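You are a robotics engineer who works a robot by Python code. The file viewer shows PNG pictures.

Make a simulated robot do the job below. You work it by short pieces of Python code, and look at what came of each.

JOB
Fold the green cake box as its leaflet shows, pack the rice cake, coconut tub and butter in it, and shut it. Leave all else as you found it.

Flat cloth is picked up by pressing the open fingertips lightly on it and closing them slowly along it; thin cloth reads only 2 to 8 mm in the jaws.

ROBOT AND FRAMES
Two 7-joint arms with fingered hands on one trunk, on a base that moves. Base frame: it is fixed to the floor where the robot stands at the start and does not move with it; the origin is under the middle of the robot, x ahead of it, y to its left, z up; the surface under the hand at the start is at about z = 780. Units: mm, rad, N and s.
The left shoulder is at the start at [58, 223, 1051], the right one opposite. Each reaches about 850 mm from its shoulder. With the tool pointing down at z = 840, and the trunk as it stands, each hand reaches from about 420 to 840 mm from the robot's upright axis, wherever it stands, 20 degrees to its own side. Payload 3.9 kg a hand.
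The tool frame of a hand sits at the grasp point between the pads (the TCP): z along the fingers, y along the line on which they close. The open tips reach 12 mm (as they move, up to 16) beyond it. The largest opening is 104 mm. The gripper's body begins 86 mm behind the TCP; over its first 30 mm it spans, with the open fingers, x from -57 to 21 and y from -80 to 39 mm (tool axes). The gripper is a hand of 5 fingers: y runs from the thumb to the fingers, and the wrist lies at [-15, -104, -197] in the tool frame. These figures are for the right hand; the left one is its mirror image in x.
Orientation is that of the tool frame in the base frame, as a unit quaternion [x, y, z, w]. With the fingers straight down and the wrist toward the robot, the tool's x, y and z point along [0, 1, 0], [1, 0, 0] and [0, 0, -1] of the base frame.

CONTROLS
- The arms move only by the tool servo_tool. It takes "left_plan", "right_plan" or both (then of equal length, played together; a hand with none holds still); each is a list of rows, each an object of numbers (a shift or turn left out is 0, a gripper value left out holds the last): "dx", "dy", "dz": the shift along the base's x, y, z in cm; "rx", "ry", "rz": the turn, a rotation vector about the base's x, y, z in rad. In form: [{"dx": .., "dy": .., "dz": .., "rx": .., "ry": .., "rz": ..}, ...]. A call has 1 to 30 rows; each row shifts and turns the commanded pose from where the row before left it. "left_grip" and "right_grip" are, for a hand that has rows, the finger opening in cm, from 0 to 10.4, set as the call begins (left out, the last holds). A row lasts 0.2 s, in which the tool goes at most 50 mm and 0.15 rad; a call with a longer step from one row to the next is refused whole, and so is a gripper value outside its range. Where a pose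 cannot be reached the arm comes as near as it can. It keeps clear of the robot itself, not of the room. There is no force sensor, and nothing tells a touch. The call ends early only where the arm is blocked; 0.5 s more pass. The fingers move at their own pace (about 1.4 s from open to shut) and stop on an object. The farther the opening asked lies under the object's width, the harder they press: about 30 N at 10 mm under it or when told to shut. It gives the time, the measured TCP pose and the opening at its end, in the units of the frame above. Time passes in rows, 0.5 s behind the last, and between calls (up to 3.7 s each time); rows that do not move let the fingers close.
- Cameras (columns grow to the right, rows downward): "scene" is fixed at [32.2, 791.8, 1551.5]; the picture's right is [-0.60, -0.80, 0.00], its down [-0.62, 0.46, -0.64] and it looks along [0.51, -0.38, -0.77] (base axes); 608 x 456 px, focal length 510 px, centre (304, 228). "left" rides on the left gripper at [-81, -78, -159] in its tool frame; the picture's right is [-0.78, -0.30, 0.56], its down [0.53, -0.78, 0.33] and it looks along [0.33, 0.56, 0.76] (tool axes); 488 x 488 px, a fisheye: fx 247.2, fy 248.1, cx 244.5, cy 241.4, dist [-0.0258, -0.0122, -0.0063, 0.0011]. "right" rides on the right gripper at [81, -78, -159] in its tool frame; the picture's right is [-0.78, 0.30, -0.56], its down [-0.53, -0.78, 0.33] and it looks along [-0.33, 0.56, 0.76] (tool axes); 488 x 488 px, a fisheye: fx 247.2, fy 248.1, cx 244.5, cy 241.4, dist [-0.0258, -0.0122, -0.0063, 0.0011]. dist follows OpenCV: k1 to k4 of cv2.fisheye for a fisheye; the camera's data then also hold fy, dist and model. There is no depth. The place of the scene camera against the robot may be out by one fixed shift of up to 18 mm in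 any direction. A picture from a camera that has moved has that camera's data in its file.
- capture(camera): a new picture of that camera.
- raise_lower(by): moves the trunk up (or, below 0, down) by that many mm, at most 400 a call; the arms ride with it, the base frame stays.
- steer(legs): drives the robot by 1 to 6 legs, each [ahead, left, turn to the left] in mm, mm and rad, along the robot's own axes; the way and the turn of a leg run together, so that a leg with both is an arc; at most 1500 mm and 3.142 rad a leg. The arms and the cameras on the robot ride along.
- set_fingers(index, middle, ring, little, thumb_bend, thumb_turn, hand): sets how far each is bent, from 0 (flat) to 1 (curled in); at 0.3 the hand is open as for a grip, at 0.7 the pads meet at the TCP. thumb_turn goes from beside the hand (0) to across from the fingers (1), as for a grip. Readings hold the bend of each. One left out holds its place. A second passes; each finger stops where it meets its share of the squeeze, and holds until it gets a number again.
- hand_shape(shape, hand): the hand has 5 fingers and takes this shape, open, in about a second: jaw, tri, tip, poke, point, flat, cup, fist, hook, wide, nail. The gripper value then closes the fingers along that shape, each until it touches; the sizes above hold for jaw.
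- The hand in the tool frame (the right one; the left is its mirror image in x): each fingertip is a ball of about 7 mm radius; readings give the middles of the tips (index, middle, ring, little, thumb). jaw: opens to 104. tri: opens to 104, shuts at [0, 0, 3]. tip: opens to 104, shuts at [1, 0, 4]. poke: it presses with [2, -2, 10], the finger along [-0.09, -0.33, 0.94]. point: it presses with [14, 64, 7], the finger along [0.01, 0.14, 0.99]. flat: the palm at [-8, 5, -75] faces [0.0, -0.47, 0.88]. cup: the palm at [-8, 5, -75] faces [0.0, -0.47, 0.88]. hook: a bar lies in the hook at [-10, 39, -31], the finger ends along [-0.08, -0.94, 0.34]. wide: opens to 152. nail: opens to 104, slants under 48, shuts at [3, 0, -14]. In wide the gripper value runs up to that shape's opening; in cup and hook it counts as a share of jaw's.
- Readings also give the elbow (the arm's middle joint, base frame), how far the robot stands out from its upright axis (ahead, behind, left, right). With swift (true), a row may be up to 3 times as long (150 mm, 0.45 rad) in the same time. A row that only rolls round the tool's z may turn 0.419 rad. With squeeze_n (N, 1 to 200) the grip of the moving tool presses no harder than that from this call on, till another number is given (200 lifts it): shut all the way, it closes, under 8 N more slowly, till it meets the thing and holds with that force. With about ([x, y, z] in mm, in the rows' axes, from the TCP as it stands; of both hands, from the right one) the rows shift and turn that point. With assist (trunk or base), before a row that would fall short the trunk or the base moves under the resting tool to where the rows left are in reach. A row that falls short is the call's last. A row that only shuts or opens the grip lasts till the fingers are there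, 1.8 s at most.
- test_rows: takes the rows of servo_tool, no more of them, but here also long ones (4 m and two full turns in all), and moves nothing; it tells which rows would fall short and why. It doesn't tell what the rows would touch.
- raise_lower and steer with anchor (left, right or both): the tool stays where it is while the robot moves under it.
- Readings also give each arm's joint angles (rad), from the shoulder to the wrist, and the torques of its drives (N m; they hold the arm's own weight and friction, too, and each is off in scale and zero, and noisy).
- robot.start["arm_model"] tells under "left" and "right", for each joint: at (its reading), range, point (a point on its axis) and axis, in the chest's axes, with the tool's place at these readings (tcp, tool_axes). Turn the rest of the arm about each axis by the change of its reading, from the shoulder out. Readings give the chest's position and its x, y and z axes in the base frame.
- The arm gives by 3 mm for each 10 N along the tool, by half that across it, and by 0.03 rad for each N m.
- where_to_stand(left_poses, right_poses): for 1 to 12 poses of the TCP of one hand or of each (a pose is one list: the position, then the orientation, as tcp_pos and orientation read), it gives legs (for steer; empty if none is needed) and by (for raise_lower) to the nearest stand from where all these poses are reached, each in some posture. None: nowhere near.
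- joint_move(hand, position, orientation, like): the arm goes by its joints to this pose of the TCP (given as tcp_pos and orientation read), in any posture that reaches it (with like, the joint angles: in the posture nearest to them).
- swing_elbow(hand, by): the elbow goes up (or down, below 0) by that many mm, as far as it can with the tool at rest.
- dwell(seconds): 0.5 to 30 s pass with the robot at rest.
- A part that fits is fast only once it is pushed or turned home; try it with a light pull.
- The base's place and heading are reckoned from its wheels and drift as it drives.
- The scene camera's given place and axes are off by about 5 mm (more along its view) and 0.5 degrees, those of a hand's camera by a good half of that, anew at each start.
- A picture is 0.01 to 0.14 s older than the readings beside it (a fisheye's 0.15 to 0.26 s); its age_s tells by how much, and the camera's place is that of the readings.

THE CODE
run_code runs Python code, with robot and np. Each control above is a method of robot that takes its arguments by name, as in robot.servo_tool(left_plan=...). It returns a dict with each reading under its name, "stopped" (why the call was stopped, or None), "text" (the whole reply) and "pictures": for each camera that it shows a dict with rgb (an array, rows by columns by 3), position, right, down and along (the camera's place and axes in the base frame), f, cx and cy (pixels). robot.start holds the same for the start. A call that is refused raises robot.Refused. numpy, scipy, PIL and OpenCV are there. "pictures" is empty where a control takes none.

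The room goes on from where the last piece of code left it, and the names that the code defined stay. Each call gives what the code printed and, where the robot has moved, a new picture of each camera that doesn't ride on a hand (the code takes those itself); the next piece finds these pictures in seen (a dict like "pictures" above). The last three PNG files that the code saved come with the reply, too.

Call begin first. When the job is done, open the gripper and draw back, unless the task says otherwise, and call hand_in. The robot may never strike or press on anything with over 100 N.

Request:
begin()

```text
The code runs in /workdir/runs/start0.
clock: 0.0
left_tcp_pos: [304.9, 457.7, 922.4]
left_orientation: [0.707, 0.707, -0.001, 0.0]
left_finger_gap: 103.7
left_shape: jaw
left_bend: [0.3, 0.3, 0.3, 0.3, 0.3, 0.97]
left_fingertips: [[-5.3, 57.7, 2.6], [12.1, 59.6, 4.1], [28.3, 59.8, 0.1], [42.7, 56.6, -19.9], [-0.3, -58.5, 2.1]]
left_joint angles: [-0.229, 0.99, 1.159, 2.302, 1.386, -1.789, 0.188]
left_joint torques: [1.97, 7.55, 4.8, 1.89, -0.12, 0.67, 0.0]
left_elbow: [2.6, 508.7, 898.0]
right_tcp_pos: [463.9, 90.3, 1015.2]
right_orientation: [0.707, 0.707, -0.001, 0.0]
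right_finger_gap: 103.7
right_shape: jaw
right_bend: [0.3, 0.3, 0.3, 0.3, 0.3, 0.97]
right_fingertips: [[6.4, 58.6, 2.8], [-10.6, 58.8, 4.2], [-27.7, 58.8, 0.1], [-42.5, 57.8, -19.3], [-0.1, -59.5, 1.6]]
right_joint angles: [1.984, 0.051, -1.312, 1.674, -1.957, 1.827, -1.62]
right_joint torques: [22.51, 1.58, 5.25, 1.29, -1.09, -0.11, 0.15]
right_elbow: [374.0, -221.2, 1138.9]
trunk travel left (down, up): [-175.0, 216.0]
robot x, y, heading: [2.4, 2.9, 0.001]
stands out: [540.0, 424.0, 577.0, 282.0]
chest position: [20.0, 3.3, 1057.2]
chest axes: [[0.9859, -0.0004, -0.1673], [0.0, 1.0, -0.0023], [0.1673, 0.0023, 0.9859]]
at 0 s; pictures: scene
```

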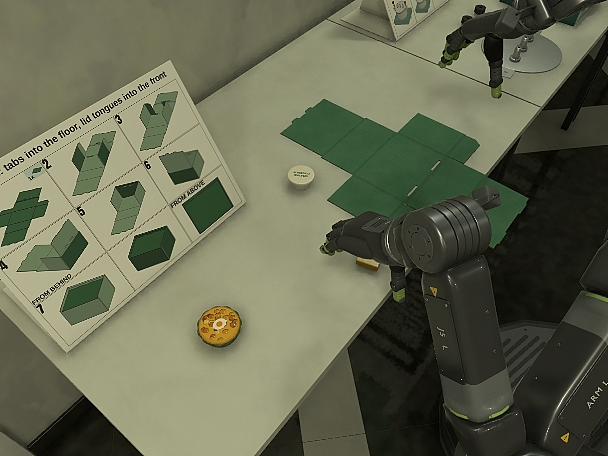

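```python
import numpy as np, cv2
from PIL import Image
print(robot.start.keys())
def save(im,name,scale=1,crop=None):
    a=im['rgb'] if isinstance(im,dict) else im
    if crop: a=a[crop[1]:crop[3],crop[0]:crop[2]]
    I=Image.fromarray(np.ascontiguousarray(a).astype(np.uint8))
    I=I.resize((int(I.width*scale),int(I.height*scale)),Image.LANCZOS)
    I.save(name)
P={}
for c in ['scene','left','right']:
    r=robot.capture(camera=c)
    P[c]=r['pictures'][c]
    print(c,{k:v for k,v in P[c].items() if k!='rgb'})
save(P['scene'],'s.png',4,(0,50,260,360))
save(P['left'],'l.png',2)
save(P['right'],'r.png',2)
print(robot.start['arm_model'])
```

```text
dict_keys(['stopped', 'text', 'clock', 'left_tcp_pos', 'left_orientation', 'left_finger_gap', 'left_shape', 'left_bend', 'left_fingertips', 'left_joint angles', 'left_joint torques', 'left_elbow', 'right_tcp_pos', 'right_orientation', 'right_finger_gap', 'right_shape', 'right_bend', 'right_fingertips', 'right_joint angles', 'right_joint torques', 'right_elbow', 'trunk travel left (down, up)', 'robot x, y, heading', 'stands out', 'chest position', 'chest axes', 'pictures', 'arm_model'])
scene {'position': array([  32.2,  791.8, 1551.5]), 'right': array([-0.5978, -0.8016,  0.    ]), 'down': array([-0.6166,  0.4598, -0.6391]), 'along': array([ 0.5123, -0.3821, -0.7691]), 'f': 510.0, 'cx': 304.0, 'cy': 228.0, 'age_s': 0.02}
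left {'position': array([ 226.5,  376.6, 1082.1]), 'right': array([-0.2962, -0.7767, -0.5559]), 'down': array([-0.7779,  0.5339, -0.3315]), 'along': array([ 0.5542,  0.3342, -0.7623]), 'f': 247.2, 'cx': 244.5, 'cy': 241.4, 'fy': 248.1, 'dist': array([-0.0258, -0.0122, -0.0063,  0.0011]), 'model': 'fisheye', 'age_s': 0.207}
right {'position': array([ 388. ,  172.7, 1171.5]), 'right': array([ 0.297 , -0.7754,  0.5573]), 'down': array([-0.7761, -0.536 , -0.3322]), 'along': array([ 0.5564, -0.3339, -0.7609]), 'f': 247.2, 'cx': 244.5, 'cy': 241.4, 'fy': 248.1, 'dist': array([-0.0258, -0.0122, -0.0063,  0.0011]), 'model': 'fisheye', 'age_s': 0.248}
{'left': {'at': [-0.22899, 0.99013, 1.15925, 2.30226, 1.38597, -1.78809, 0.18884], 'range': [[-1.15192, 2.96706], [-0.40143, 2.56563], [-2.56563, 2.56563], [0.03491, 2.51327], [-2.86234, 2.86234], [-2.00713, 2.00713], [-3.00197, 3.00197]], 'point': [[39.1, 151.1, 0.9], [39.0, 220.6, 1.0], [26.8, 302.9, -51.3], [9.5, 504.9, -160.2], [63.8, 506.1, -77.6], [167.0, 467.8, 96.0], [207.0, 468.0, 58.3]], 'axis': [[0.0004, -1.0, -0.0023], [0.9741, 0.0009, -0.2263], [0.1245, -0.8373, 0.5324], [0.8172, -0.2178, -0.5337], [-0.502, 0.1861, -0.8446], [-0.1283, -0.9818, -0.14], [-0.7269, -0.003, 0.6867]], 'slides': [False, False, False, False, False, False, False], 'tcp': [303.0, 453.5, -81.0], 'tool_axes': [[-0.0007, 1.0, 0.0036], [0.9859, 0.0001, 0.1673], [0.1673, 0.0037, -0.9859]]}, 'right': {'at': [1.98531, 0.05027, -1.31231, 1.6736, -1.95582, 1.82788, -1.62036], 'range': [[-1.15192, 2.96706], [-0.40143, 2.56563], [-2.56563, 2.56563], [0.03491, 2.51327], [-2.86234, 2.86234], [-2.00713, 2.00713], [-3.00197, 3.00197]], 'point': [[39.2, -156.0, 0.2], [39.2, -225.5, 0.0], [129.0, -230.5, 39.6], [337.4, -222.8, 137.1], [340.7, -128.5, 166.2], [309.3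, 70.0, 210.0], [349.3, 70.1, 172.2]], 'axis': [[0.0004, -1.0, -0.0023], [0.4034, 0.0023, -0.915], [0.9139, -0.0508, 0.4028], [-0.4017, -0.2575, 0.8789], [-0.1525, 0.9651, 0.213], [-0.686, 0.0518, -0.7257], [0.7268, 0.0029, -0.6868]], 'slides': [False, False, False, False, False, False, False], 'tcp': [445.3, 85.7, 33.0], 'tool_axes': [[-0.0006, 1.0, 0.0036], [0.9859, 0.0, 0.1671], [0.1671, 0.0037, -0.9859]]}}
at 0 s; pictures: s.png, l.png, r.png
```

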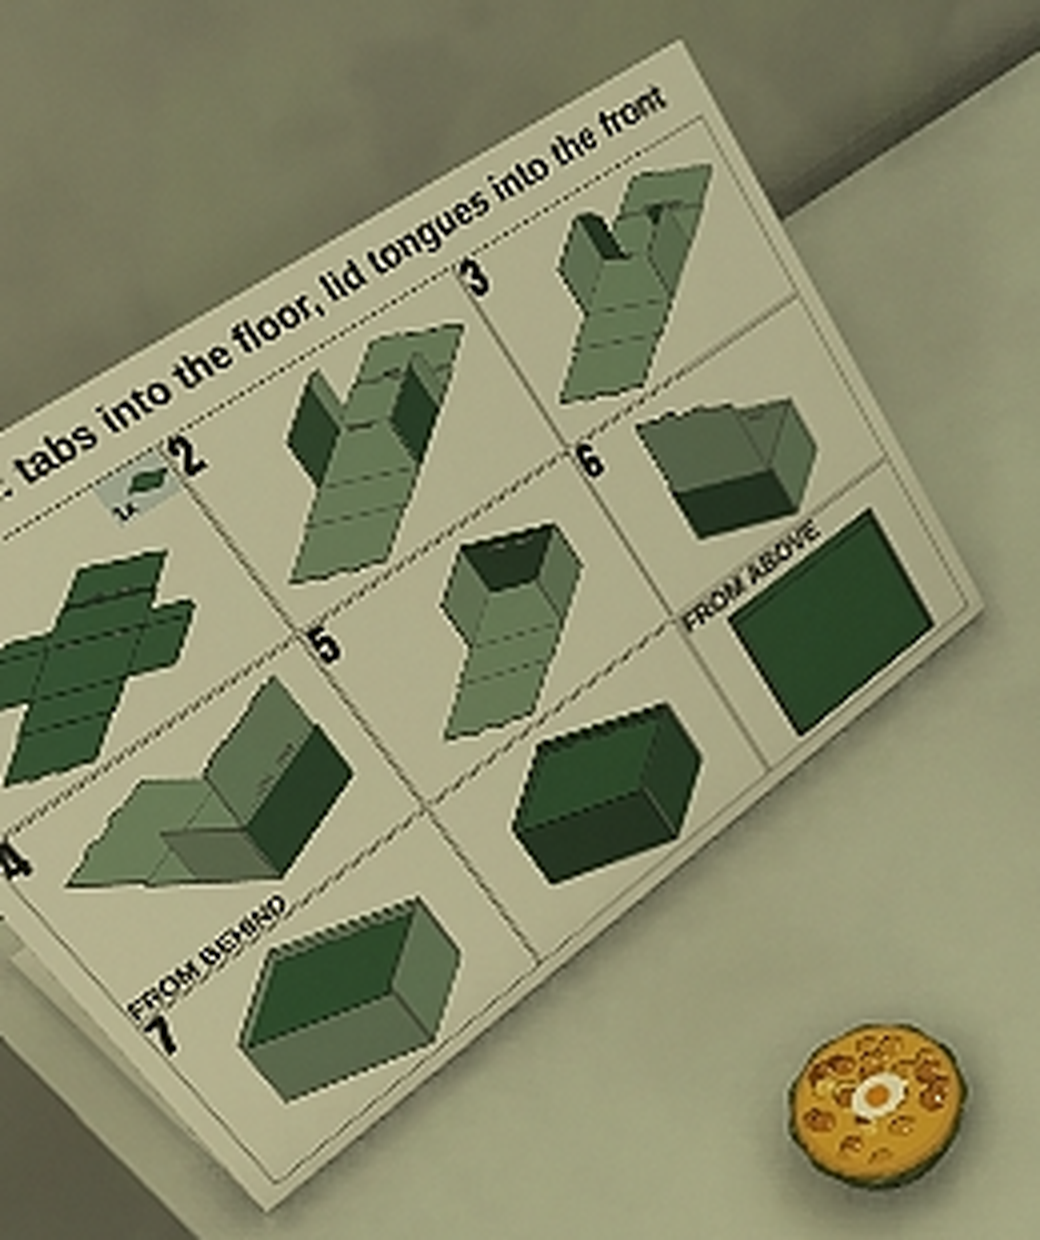

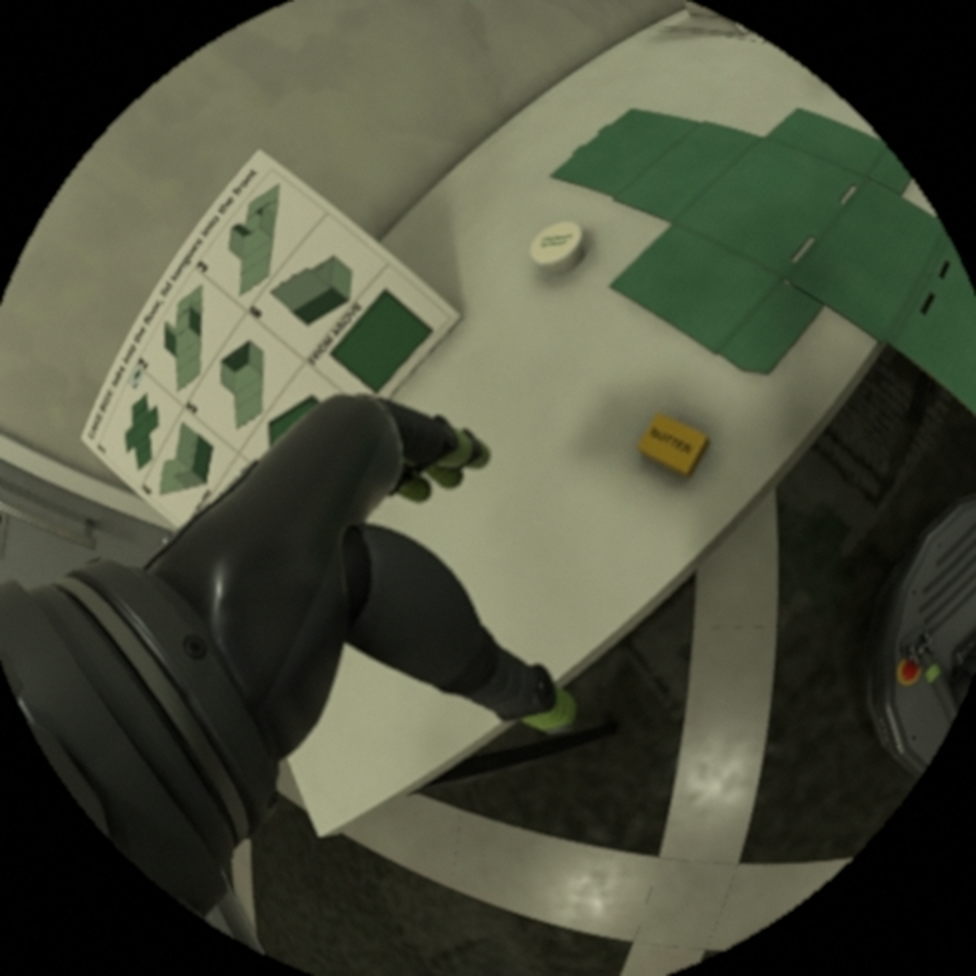

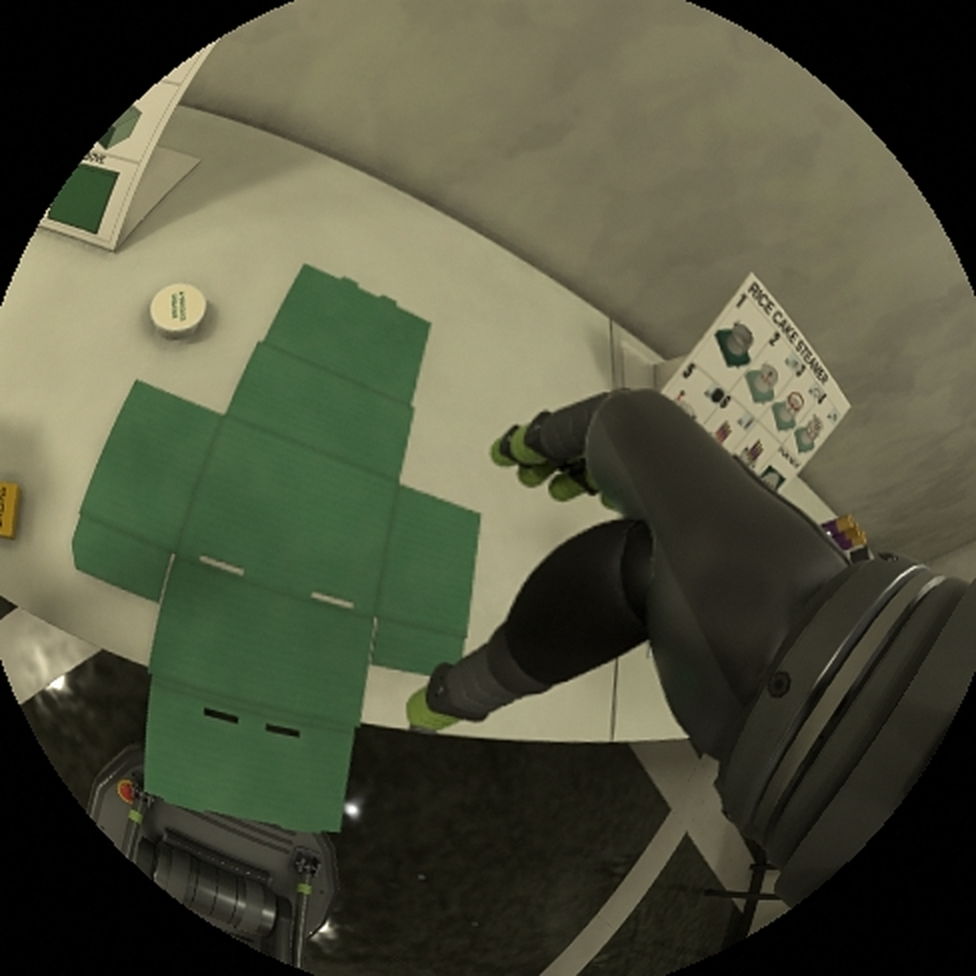

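```python
from scipy.spatial.transform import Rotation as Rot
np.set_printoptions(precision=2,suppress=True,linewidth=160)
def proj(cam,X):
    X=np.asarray(X,float); d=X-cam['position']
    x=d@cam['right']; y=d@cam['down']; z=d@cam['along']
    if cam.get('model')=='fisheye':
        r=np.hypot(x,y)+1e-9; th=np.arctan2(r,z); k=cam['dist']
        td=th*(1+k[0]*th**2+k[1]*th**4+k[2]*th**6+k[3]*th**8)
        td=np.where(th>1.5,10,td)
        return np.stack([cam['cx']+cam['f']*td*x/r,cam['cy']+cam['fy']*td*y/r],-1)
    return np.stack([cam['cx']+cam['f']*x/z,cam['cy']+cam['f']*y/z],-1)
def ray(cam,u,v):
    if cam.get('model')=='fisheye':
        a=(u-cam['cx'])/cam['f']; b=(v-cam['cy'])/cam['fy']; td=np.hypot(a,b)+1e-12; th=td; k=cam['dist']
        for i in range(30):
            th=td/(1+k[0]*th**2+k[1]*th**4+k[2]*th**6+k[3]*th**8)
        d=np.sin(th)*(a/td*cam['right']+b/td*cam['down'])+np.cos(th)*cam['along']
    else:
        d=(u-cam['cx'])/cam['f']*cam['right']+(v-cam['cy'])/cam['f']*cam['down']+cam['along']
    return d/np.linalg.norm(d)
def onz(cam,u,v,z=780):
    d=ray(cam,u,v); return cam['position']+d*(z-cam['position'][2])/d[2]
def tri(obs):
    A=np.zeros((3,3));b=np.zeros(3)
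    for cam,u,v in obs:
        d=ray(cam,u,v); M=np.eye(3)-np.outer(d,d); A+=M; b+=M@cam['position']
    X=np.linalg.solve(A,b)
    return X,[np.round(proj(c,X)-[u,v],1) for c,u,v in obs]
def ortho(cam,name,xr=(150,750),yr=(-100,500),z=780,s=1.6,grid=50):
    # picture: up=+x, left=+y
    H=int((xr[1]-xr[0])*s);W=int((yr[1]-yr[0])*s)
    xs=xr[1]-np.arange(H)/s; ys=yr[1]-np.arange(W)/s
    X=np.stack([np.repeat(xs[:,None],W,1),np.repeat(ys[None],H,0),np.full((H,W),z)],-1)
    uv=proj(cam,X).astype(np.float32)
    im=cv2.remap(cam['rgb'].astype(np.uint8),uv[...,0],uv[...,1],cv2.INTER_CUBIC)
    im=np.ascontiguousarray(im)
    if grid:
        for x in range(int(np.ceil(xr[0]/grid)*grid),int(xr[1]),grid):
            r=int((xr[1]-x)*s); cv2.line(im,(0,r),(12,r),(255,255,0),1); cv2.putText(im,str(x),(14,r+4),0,0.4,(255,255,0),1)
            for y in range(int(np.ceil(yr[0]/grid)*grid),int(yr[1]),grid):
                c=int((yr[1]-y)*s); cv2.drawMarker(im,(c,r),(255,0,0),cv2.MARKER_CROSS,5,1)
        for y in range(int(np.ceil(yr[0]/grid)*grid),int(yr[1]),grid):
            c=int((yr[1]-y)*s); cv2.line(im,(c,0),(c,12),(255,255,0),1); cv2.putText(im,str(y),(c-12,24),0,0.4,(255,255,0),1)
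    if name: Image.fromarray(im).save(name)
    return im
ortho(P['right'],'or.png',xr=(100,800),yr=(-50,550),s=1.5)
ortho(P['scene'],'os.png',xr=(100,900),yr=(-100,900),s=1.1)
ortho(P['left'],'ol.png',xr=(100,800),yr=(-50,550),s=1.5)
```

```text
at 0 s; pictures: or.png, os.png, ol.png
```

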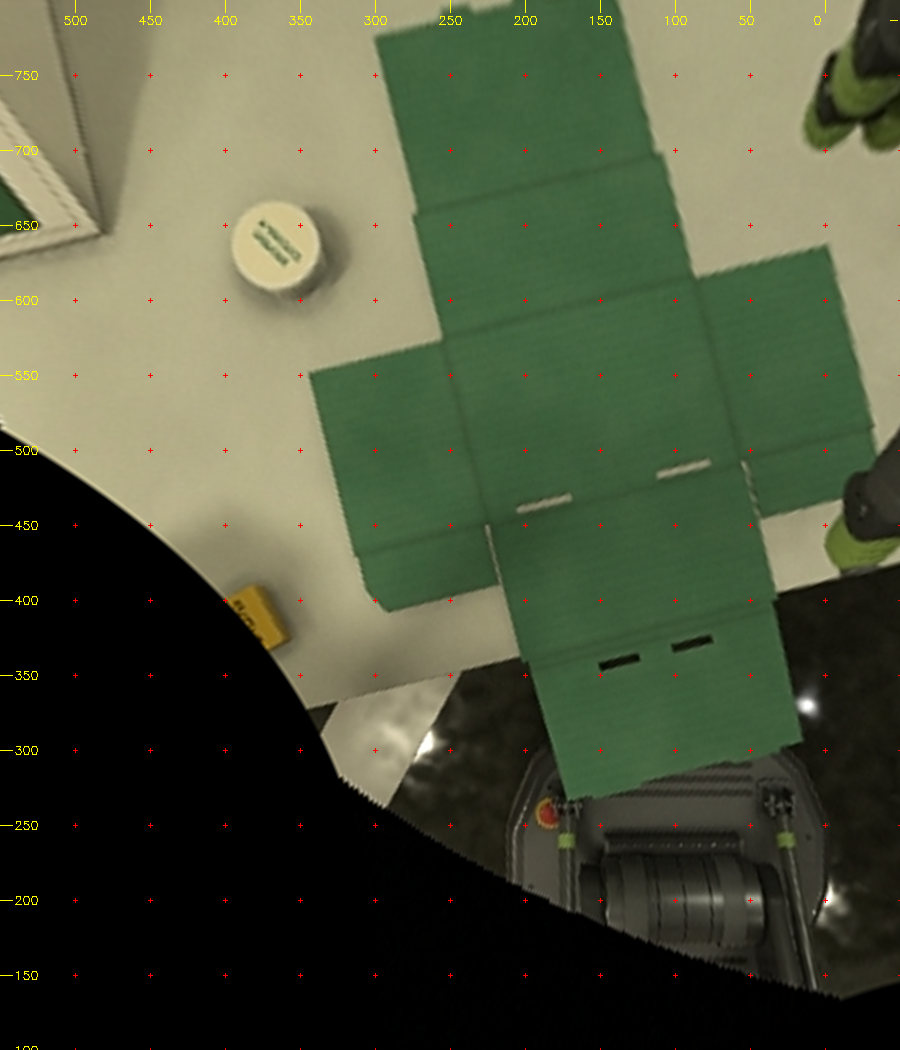

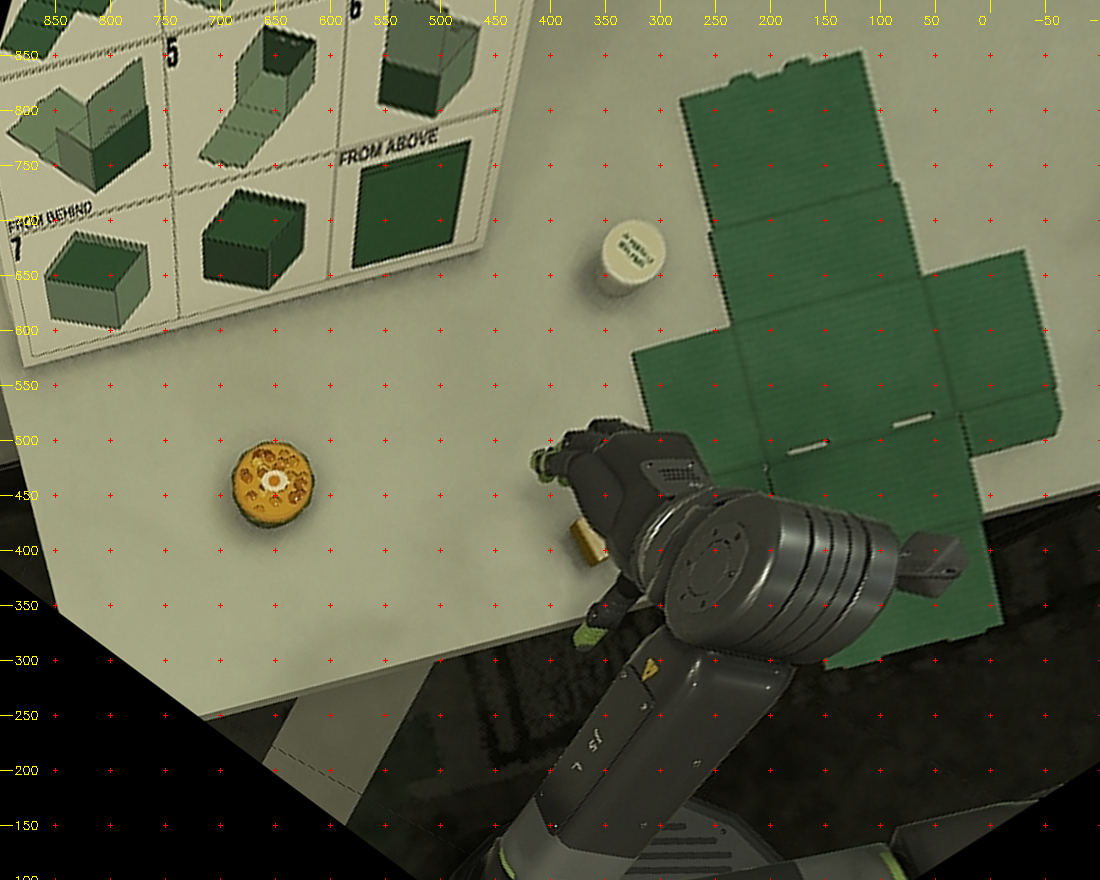

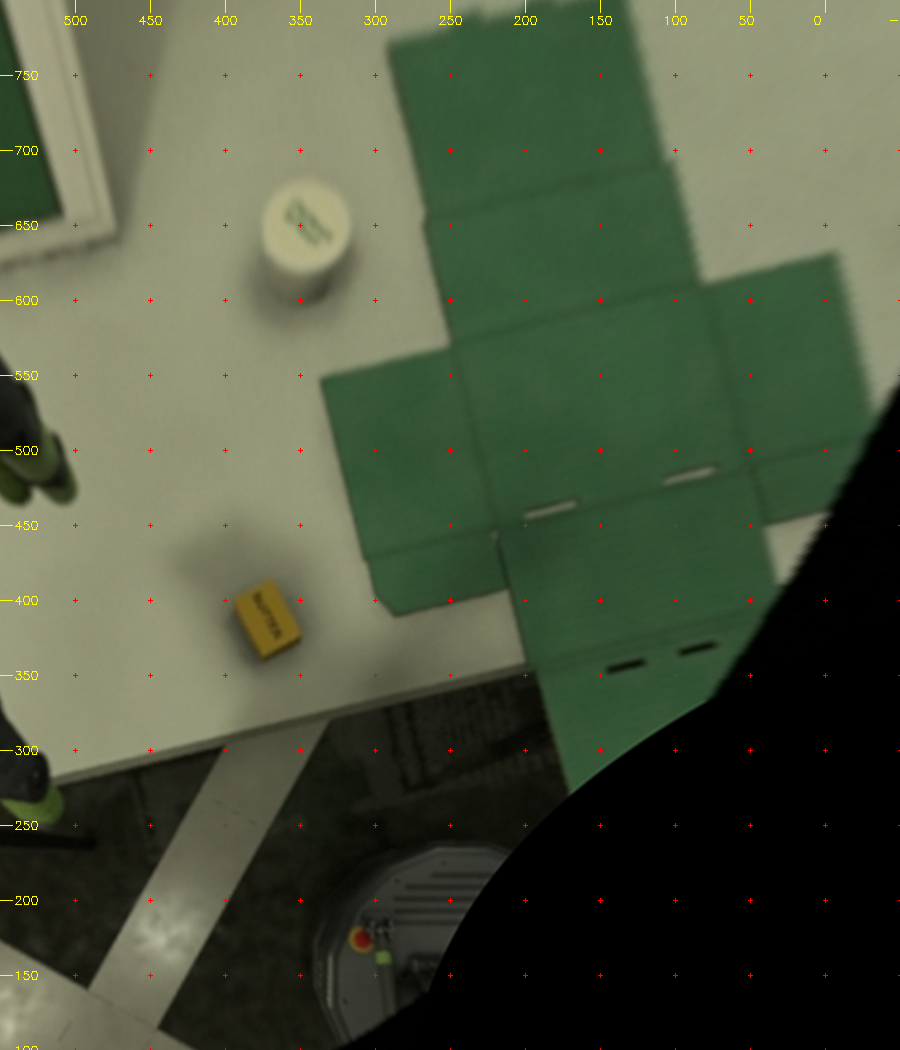

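```python
print(tri([(P['scene'],170.5,60),(P['left'],130,75)]))
print(tri([(P['scene'],246,202),(P['left'],230,158),(P['right'],57.5,125)]))
print(onz(P['scene'],67,353))
# blank corners
print(tri([(P['left'],305.5,143),(P['right'],68,190)]))
print(tri([(P['left'],276,88),(P['right'],152,132)]))
print(tri([(P['left'],399.5,54),(P['right'],240.5,257)]))
print(robot.start['text'])
```

```text
(array([ 813.45,  506.72, 1043.84]), [array([-1.7,  4.5]), array([-0.1, -3.3])])
(array([646.78, 472.22, 789.46]), [array([2.6, 6.6]), array([-2.9, -3.3]), array([ 2.2, -1.7])])
[564.71 877.73 780.  ]
(array([546.43, 338.19, 782.97]), [array([-2.3, -0.6]), array([0.2, 2.3])])
(array([765.27, 293.95, 783.91]), [array([-1.9, -0.5]), array([0.1, 2.1])])
(array([633.82,  -5.71, 779.18]), [array([-1.6, -0.4]), array([0.4, 2. ])])
clock: 0.0
left_tcp_pos: [304.9, 457.7, 922.4]
left_orientation: [0.707, 0.707, -0.001, 0.0]
left_finger_gap: 103.7
left_shape: jaw
left_bend: [0.3, 0.3, 0.3, 0.3, 0.3, 0.97]
left_fingertips: [[-5.3, 57.7, 2.6], [12.1, 59.6, 4.1], [28.3, 59.8, 0.1], [42.7, 56.6, -19.9], [-0.3, -58.5, 2.1]]
left_joint angles: [-0.229, 0.99, 1.159, 2.302, 1.386, -1.789, 0.188]
left_joint torques: [1.97, 7.55, 4.8, 1.89, -0.12, 0.67, 0.0]
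left_elbow: [2.6, 508.7, 898.0]
right_tcp_pos: [463.9, 90.3, 1015.2]
right_orientation: [0.707, 0.707, -0.001, 0.0]
right_finger_gap: 103.7
right_shape: jaw
right_bend: [0.3, 0.3, 0.3, 0.3, 0.3, 0.97]
right_fingertips: [[6.4, 58.6, 2.8], [-10.6, 58.8, 4.2], [-27.7, 58.8, 0.1], [-42.5, 57.8, -19.3], [-0.1, -59.5, 1.6]]
right_joint angles: [1.984, 0.051, -1.312, 1.674, -1.957, 1.827, -1.62]
right_joint torques: [22.51, 1.58, 5.25, 1.29, -1.09, -0.11, 0.15]
right_elbow: [374.0, -221.2, 1138.9]
trunk travel left (down, up): [-175.0, 216.0]
robot x, y, heading: [2.4, 2.9, 0.001]
stands out: [540.0, 424.0, 577.0, 282.0]
chest position: [20.0, 3.3, 1057.2]
chest axes: [[0.9859, -0.0004, -0.1673], [0.0, 1.0, -0.0023], [0.1673, 0.0023, 0.9859]]
at 0 s; pictures: none, as the robot has not moved
```

```python
S=dict(robot.start)
def upd(r):
    global S
    for k,v in r.items():
        if k not in('pictures',): S[k]=v
    if r.get('stopped'): print('STOPPED:',r['stopped'])
    return r
def pose(h):
    return np.array(S[h+'_tcp_pos'],float),Rot.from_quat(S[h+'_orientation']).as_matrix()
CMD={h:pose(h) for h in('left','right')}
def sync(h=None):
    for k in (['left','right'] if h is None else [h]): CMD[k]=pose(k)
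def rv(ax,deg):
    ax=np.array(ax,float); return Rot.from_rotvec(ax/np.linalg.norm(ax)*np.radians(deg)).as_matrix()
RD=np.array([[0,1,0],[1,0,0],[0,0,-1]],float).T
def rows_between(a,b,n):
    d=(b[0]-a[0])/n/10; w=Rot.from_matrix(b[1]@a[1].T).as_rotvec()/n
    return [dict(dx=float(d[0]),dy=float(d[1]),dz=float(d[2]),rx=float(w[0]),ry=float(w[1]),rz=float(w[2])) for i in range(n)]
def nsteps(a,b,st,ast):
    return max(1,int(np.ceil(max(np.linalg.norm(b[0]-a[0])/st,np.linalg.norm(Rot.from_matrix(b[1]@a[1].T).as_rotvec())/ast)-1e-6)))
def mkplan(L,R_,st,ast):
    way={'left':L,'right':R_}; way={h:w for h,w in way.items() if w is not None}
    cur={h:CMD[h] for h in way}; rows={h:[] for h in way}; ends={h:[] for h in way}
    for i in range(len(next(iter(way.values())))):
        tg={h:(np.array(way[h][i][0],float) if way[h][i][0] is not None else cur[h][0], way[h][i][1] if way[h][i][1] is not None else cur[h][1]) for h in way}
        n=max(nsteps(cur[h],tg[h],st,ast) for h in way)
        for h in way:
            rows[h]+=rows_between(cur[h],tg[h],n); cur[h]=tg[h]
    return rows,cur
def show(hs=('left','right')):
    for h in hs:
        p,R=pose(h); e=p-CMD[h][0]; ea=np.degrees(Rot.from_matrix(R@CMD[h][1].T).as_rotvec())
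        print(h,p,'err',e,'deg',ea,'gap',S[h+'_finger_gap'],'q',np.array(S[h+'_joint angles']))
def go(L=None,R=None,st=35,ast=0.12,lg=None,rg=None,quiet=False,**kw):
    rows,cur=mkplan(L,R,st,ast); n=len(next(iter(rows.values()))); ok=True
    for i in range(0,n,30):
        a={h+'_plan':rows[h][i:i+30] for h in rows}
        if lg is not None: a['left_grip']=lg/10
        if rg is not None: a['right_grip']=rg/10
        r=upd(robot.servo_tool(**a,**kw))
        if r.get('stopped'): ok=False; break
    for h in rows: CMD[h]=cur[h]
    if not quiet or not ok: show(list(rows))
    if not ok: sync()
    return ok
def test(L=None,R=None,st=45,ast=0.14):
    rows,cur=mkplan(L,R,1e4,1.5)
    r=robot.test_rows(**{h+'_plan':rows[h] for h in rows}); print(r['text']); return r
def cap(c):
    r=robot.capture(camera=c); upd(r); P[c]=r['pictures'][c]; return P[c]
CAMT={'left':(np.array([-81,-78,-159.]),np.array([0.33,0.56,0.76])),'right':(np.array([81,-78,-159.]),np.array([-0.33,0.56,0.76]))}
def rect(cam,name,o,ex,ey,w,h,s):
    o=np.array(o,float);ex=np.array(ex,float);ey=np.array(ey,float);ex/=np.linalg.norm(ex);ey/=np.linalg.norm(ey)
    a=np.arange(int(w*s))/s;b=np.arange(int(h*s))/s
    X=o+a[None,:,None]*ex+b[:,None,None]*ey
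    uv=proj(cam,X).astype(np.float32)
    im=cv2.remap(cam['rgb'].astype(np.uint8),uv[...,0],uv[...,1],cv2.INTER_CUBIC)
    if name: Image.fromarray(im).save(name)
    return im
def persp(cam,name,target,fov=50,size=900,up=(0,0,1)):
    d=np.array(target,float)-cam['position'];D=np.linalg.norm(d);d/=D
    ex=np.cross(d,up);ex/=np.linalg.norm(ex);ey=np.cross(d,ex);w=2*D*np.tan(np.radians(fov/2))
    return rect(cam,name,np.array(target)-ex*w/2-ey*w/2,ex,ey,w,w,size/w)
test(L=[([500,720,1000],rv([0,1,0],-10)@RD)])
test(L=[([540,680,960],rv([0,0,1],10)@RD)])
```

```text
every row is in reach
left fingertips at the last pose, as now bent (base frame): [[557.0, 713.0, 1009.0], [558.0, 730.0, 1009.0], [558.0, 747.0, 1013.0], [552.0, 762.0, 1031.0], [442.0, 719.0, 990.0]]
every row is in reach
left fingertips at the last pose, as now bent (base frame): [[597.0, 683.0, 959.0], [596.0, 700.0, 958.0], [594.0, 717.0, 962.0], [588.0, 731.0, 981.0], [481.0, 669.0, 960.0]]
at 0 s; pictures: scene
```

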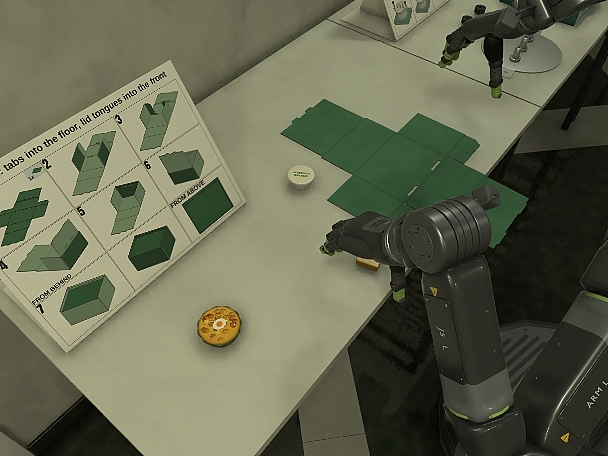

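```python
go(L=[([380,600,960],None),([500,760,930],rv([0,0,1],14)@rv([0,1,0],-10)@RD)])
cap('left'); save(P['left'],'l.png',2)
BR=np.array([645,474,787.]);BL=np.array([548,880,787.]);TR=np.array([813,510,1044.])
ex=BR-BL;ey=BR-TR
rect(P['left'],'leaf.png',TR-ex*1.05-ey*0.05,ex,ey,460,340,2.8)
```

```text
left [499.2 762.6 929.4] err [-0.8  2.6 -0.6] deg [ 0.09 -0.13  0.03] gap 103.7 q [-0.58  1.82  0.58  0.75  2.24 -0.84 -0.58]
at 3 s; pictures: scene, l.png, leaf.png
```

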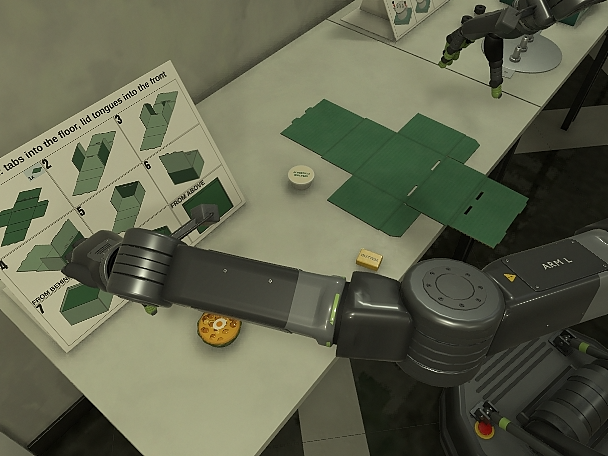

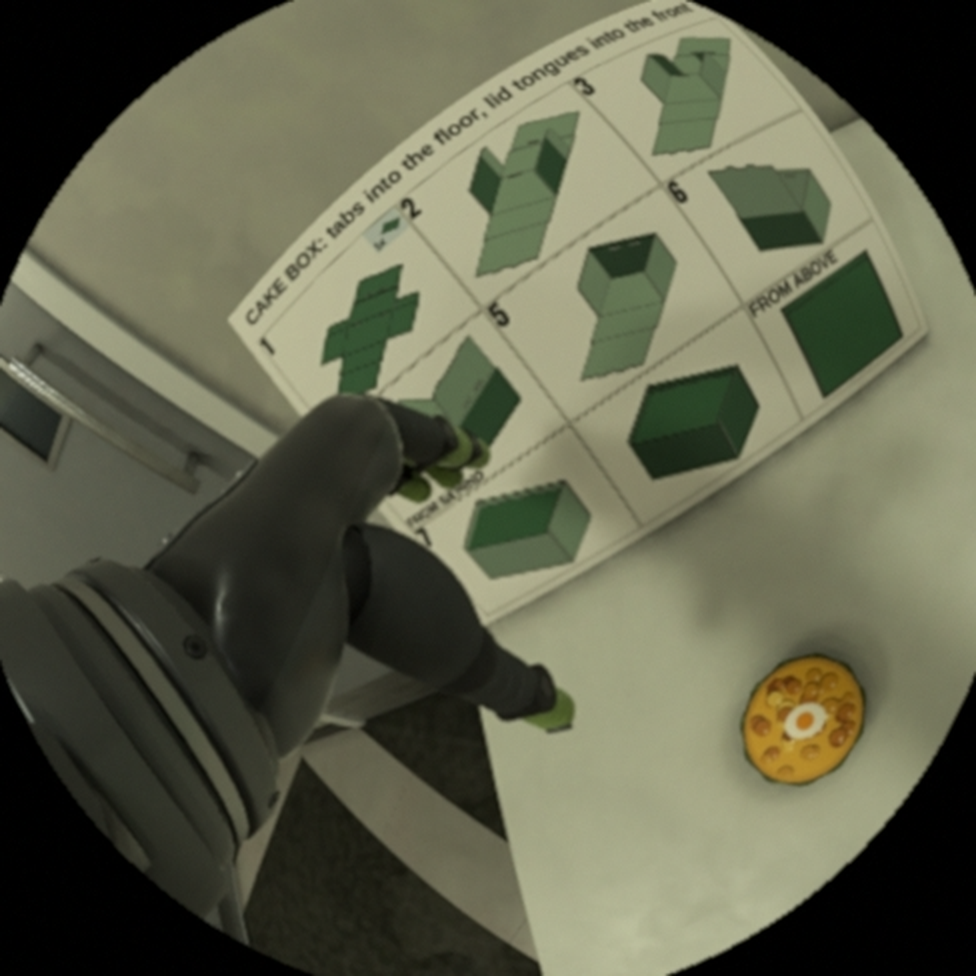

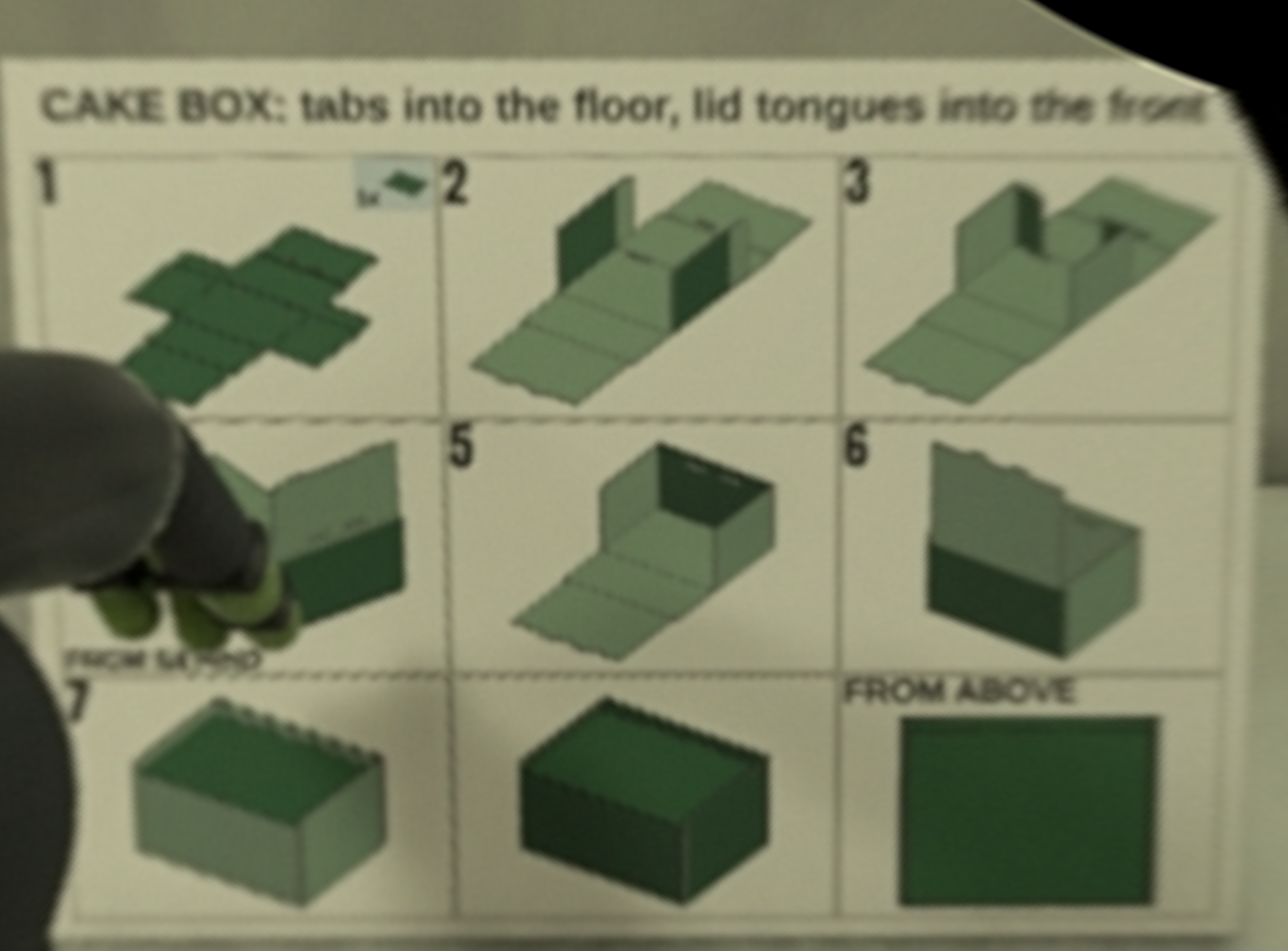

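```python
L1=P['left']; Sc0=cap('scene')
go(L=[([480,620,930],rv([0,0,1],14)@RD)])
L2=cap('left'); save(L2,'l.png',2)
rect(P['left'],'leaf.png',TR-ex*1.05-ey*0.05,ex,ey,460,340,2.8)
go(L=[([400,480,950],None)])
L3=cap('left'); save(L3,'l3.png',2)
```

```text
left [480.1 619.3 929.2] err [ 0.1 -0.7 -0.8] deg [-0.07 -0.09 -0.1 ] gap 103.7 q [-0.01  1.62  0.39  1.43  1.51 -1.13  0.13]
left [398.7 477.8 953.1] err [-1.3 -2.2  3.1] deg [ 0.    0.   -0.03] gap 103.7 q [-0.01  1.29  0.75  2.09  1.23 -1.65  0.51]
at 7 s; pictures: scene, l.png, leaf.png, l3.png
```

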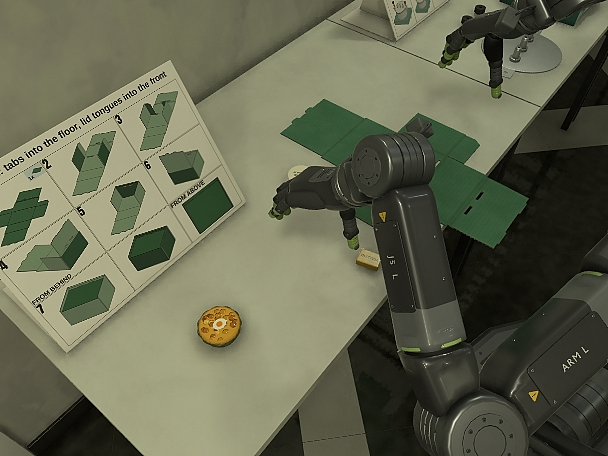

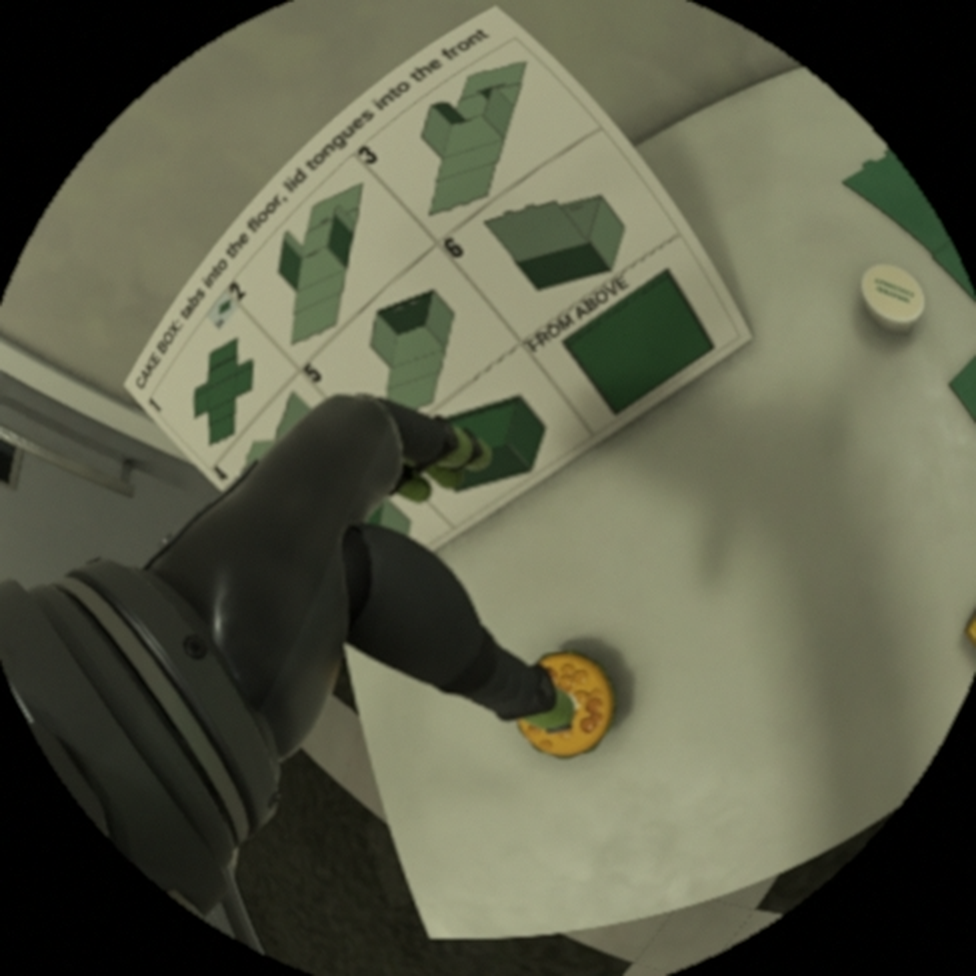

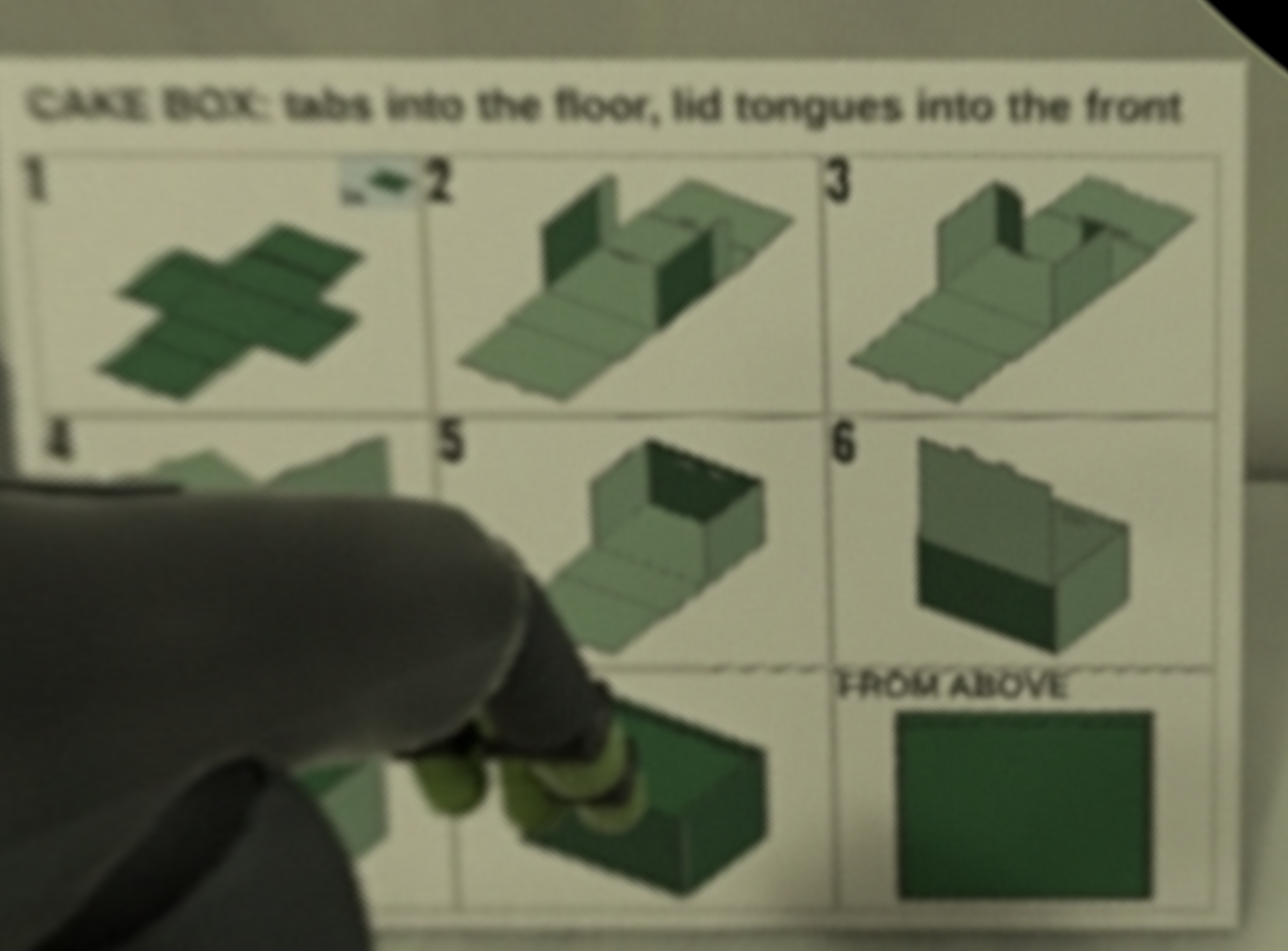

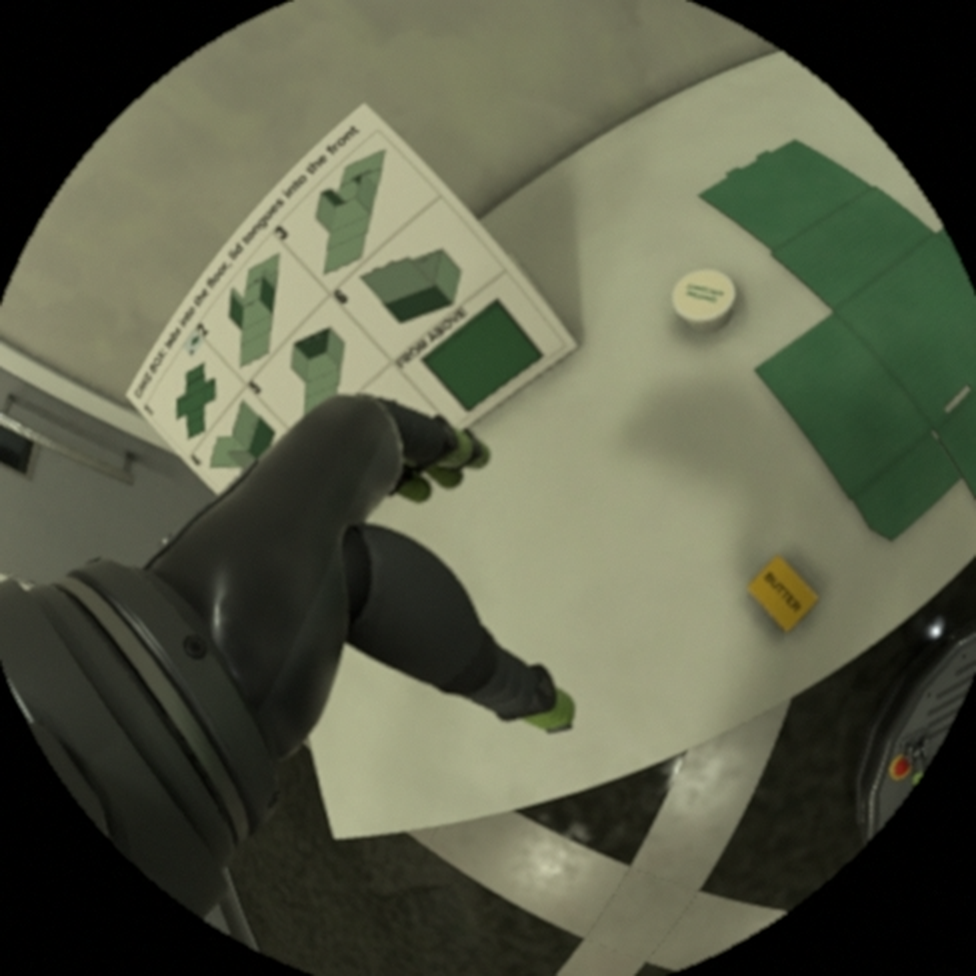

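```python
r=upd(robot.steer(legs=[[0,0,0.243]])); print(r['text'])
ANG=0.243
Q=rv([0,0,1],np.degrees(ANG))
def pose(h):
    return Q.T@np.array(S[h+'_tcp_pos'],float),Q.T@Rot.from_quat(S[h+'_orientation']).as_matrix()
def rows_between(a,b,n):
    d=Q@(b[0]-a[0])/n/10; w=Q@Rot.from_matrix(b[1]@a[1].T).as_rotvec()/n
    return [dict(dx=float(d[0]),dy=float(d[1]),dz=float(d[2]),rx=float(w[0]),ry=float(w[1]),rz=float(w[2])) for i in range(n)]
def tcam(c):
    c=dict(c)
    for k in('position','right','down','along'): c[k]=Q.T@c[k]
    return c
def cap(c):
    r=robot.capture(camera=c); upd(r); P[c]=tcam(r['pictures'][c]); P[c]['tcp']=None if c=='scene' else pose(c); return P[c]
R0=tcam(robot.start['pictures']['scene'])
L1,L2,L3,Sc0=[tcam(c) for c in(L1,L2,L3,Sc0)]
sync(); show()
cap('right'); save(P['right'],'r.png',2)
ortho(P['right'],'or.png',xr=(250,880),yr=(-250,300),s=1.6)
```

```text
clock: 8.2
left_tcp_pos: [268.6, 562.0, 952.7]
left_orientation: [0.514, 0.858, -0.001, 0.001]
left_finger_gap: 103.7
left_shape: jaw
left_bend: [0.3, 0.3, 0.3, 0.3, 0.3, 0.97]
left_fingertips: [[-5.3, 57.7, 2.6], [12.1, 59.6, 4.1], [28.3, 59.8, 0.1], [42.7, 56.6, -19.9], [-0.3, -58.5, 2.1]]
left_joint angles: [-0.009, 1.293, 0.752, 2.089, 1.229, -1.646, 0.506]
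left_joint torques: [4.86, 8.95, 6.53, 1.28, -0.34, 0.54, -0.08]
left_elbow: [-78.2, 539.2, 974.2]
right_tcp_pos: [428.0, 202.6, 1012.3]
right_orientation: [0.614, 0.789, -0.001, 0.0]
right_finger_gap: 103.7
right_shape: jaw
right_bend: [0.3, 0.3, 0.3, 0.3, 0.3, 0.97]
right_fingertips: [[6.4, 58.6, 2.8], [-10.6, 58.8, 4.2], [-27.7, 58.8, 0.1], [-42.5, 57.8, -19.3], [-0.1, -59.5, 1.6]]
right_joint angles: [1.983, 0.051, -1.314, 1.674, -1.957, 1.827, -1.621]
right_joint torques: [22.15, 1.02, 5.36, 1.25, -1.06, -0.18, 0.15]
right_elbow: [418.0, -121.2, 1136.1]
trunk travel left (down, up): [-176.0, 216.0]
robot x, y, heading: [-0.8, -2.5, 0.248]
stands out: [541.0, 424.0, 612.0, 282.0]
chest position: [18.4, 6.8, 1058.7]
chest axes: [[0.9556, 0.243, -0.1668], [-0.2468, 0.9691, -0.0022], [0.1611, 0.0433, 0.986]]
left [395.93 480.86 952.7 ] err [0. 0. 0.] deg [0. 0. 0.] gap 103.7 q [-0.01  1.29  0.75  2.09  1.23 -1.65  0.51]
right [ 464.17   93.66 1012.3 ] err [0. 0. 0.] deg [0. 0. 0.] gap 103.7 q [ 1.98  0.05 -1.31  1.67 -1.96  1.83 -1.62]
at 8 s; pictures: scene, r.png, or.png
```

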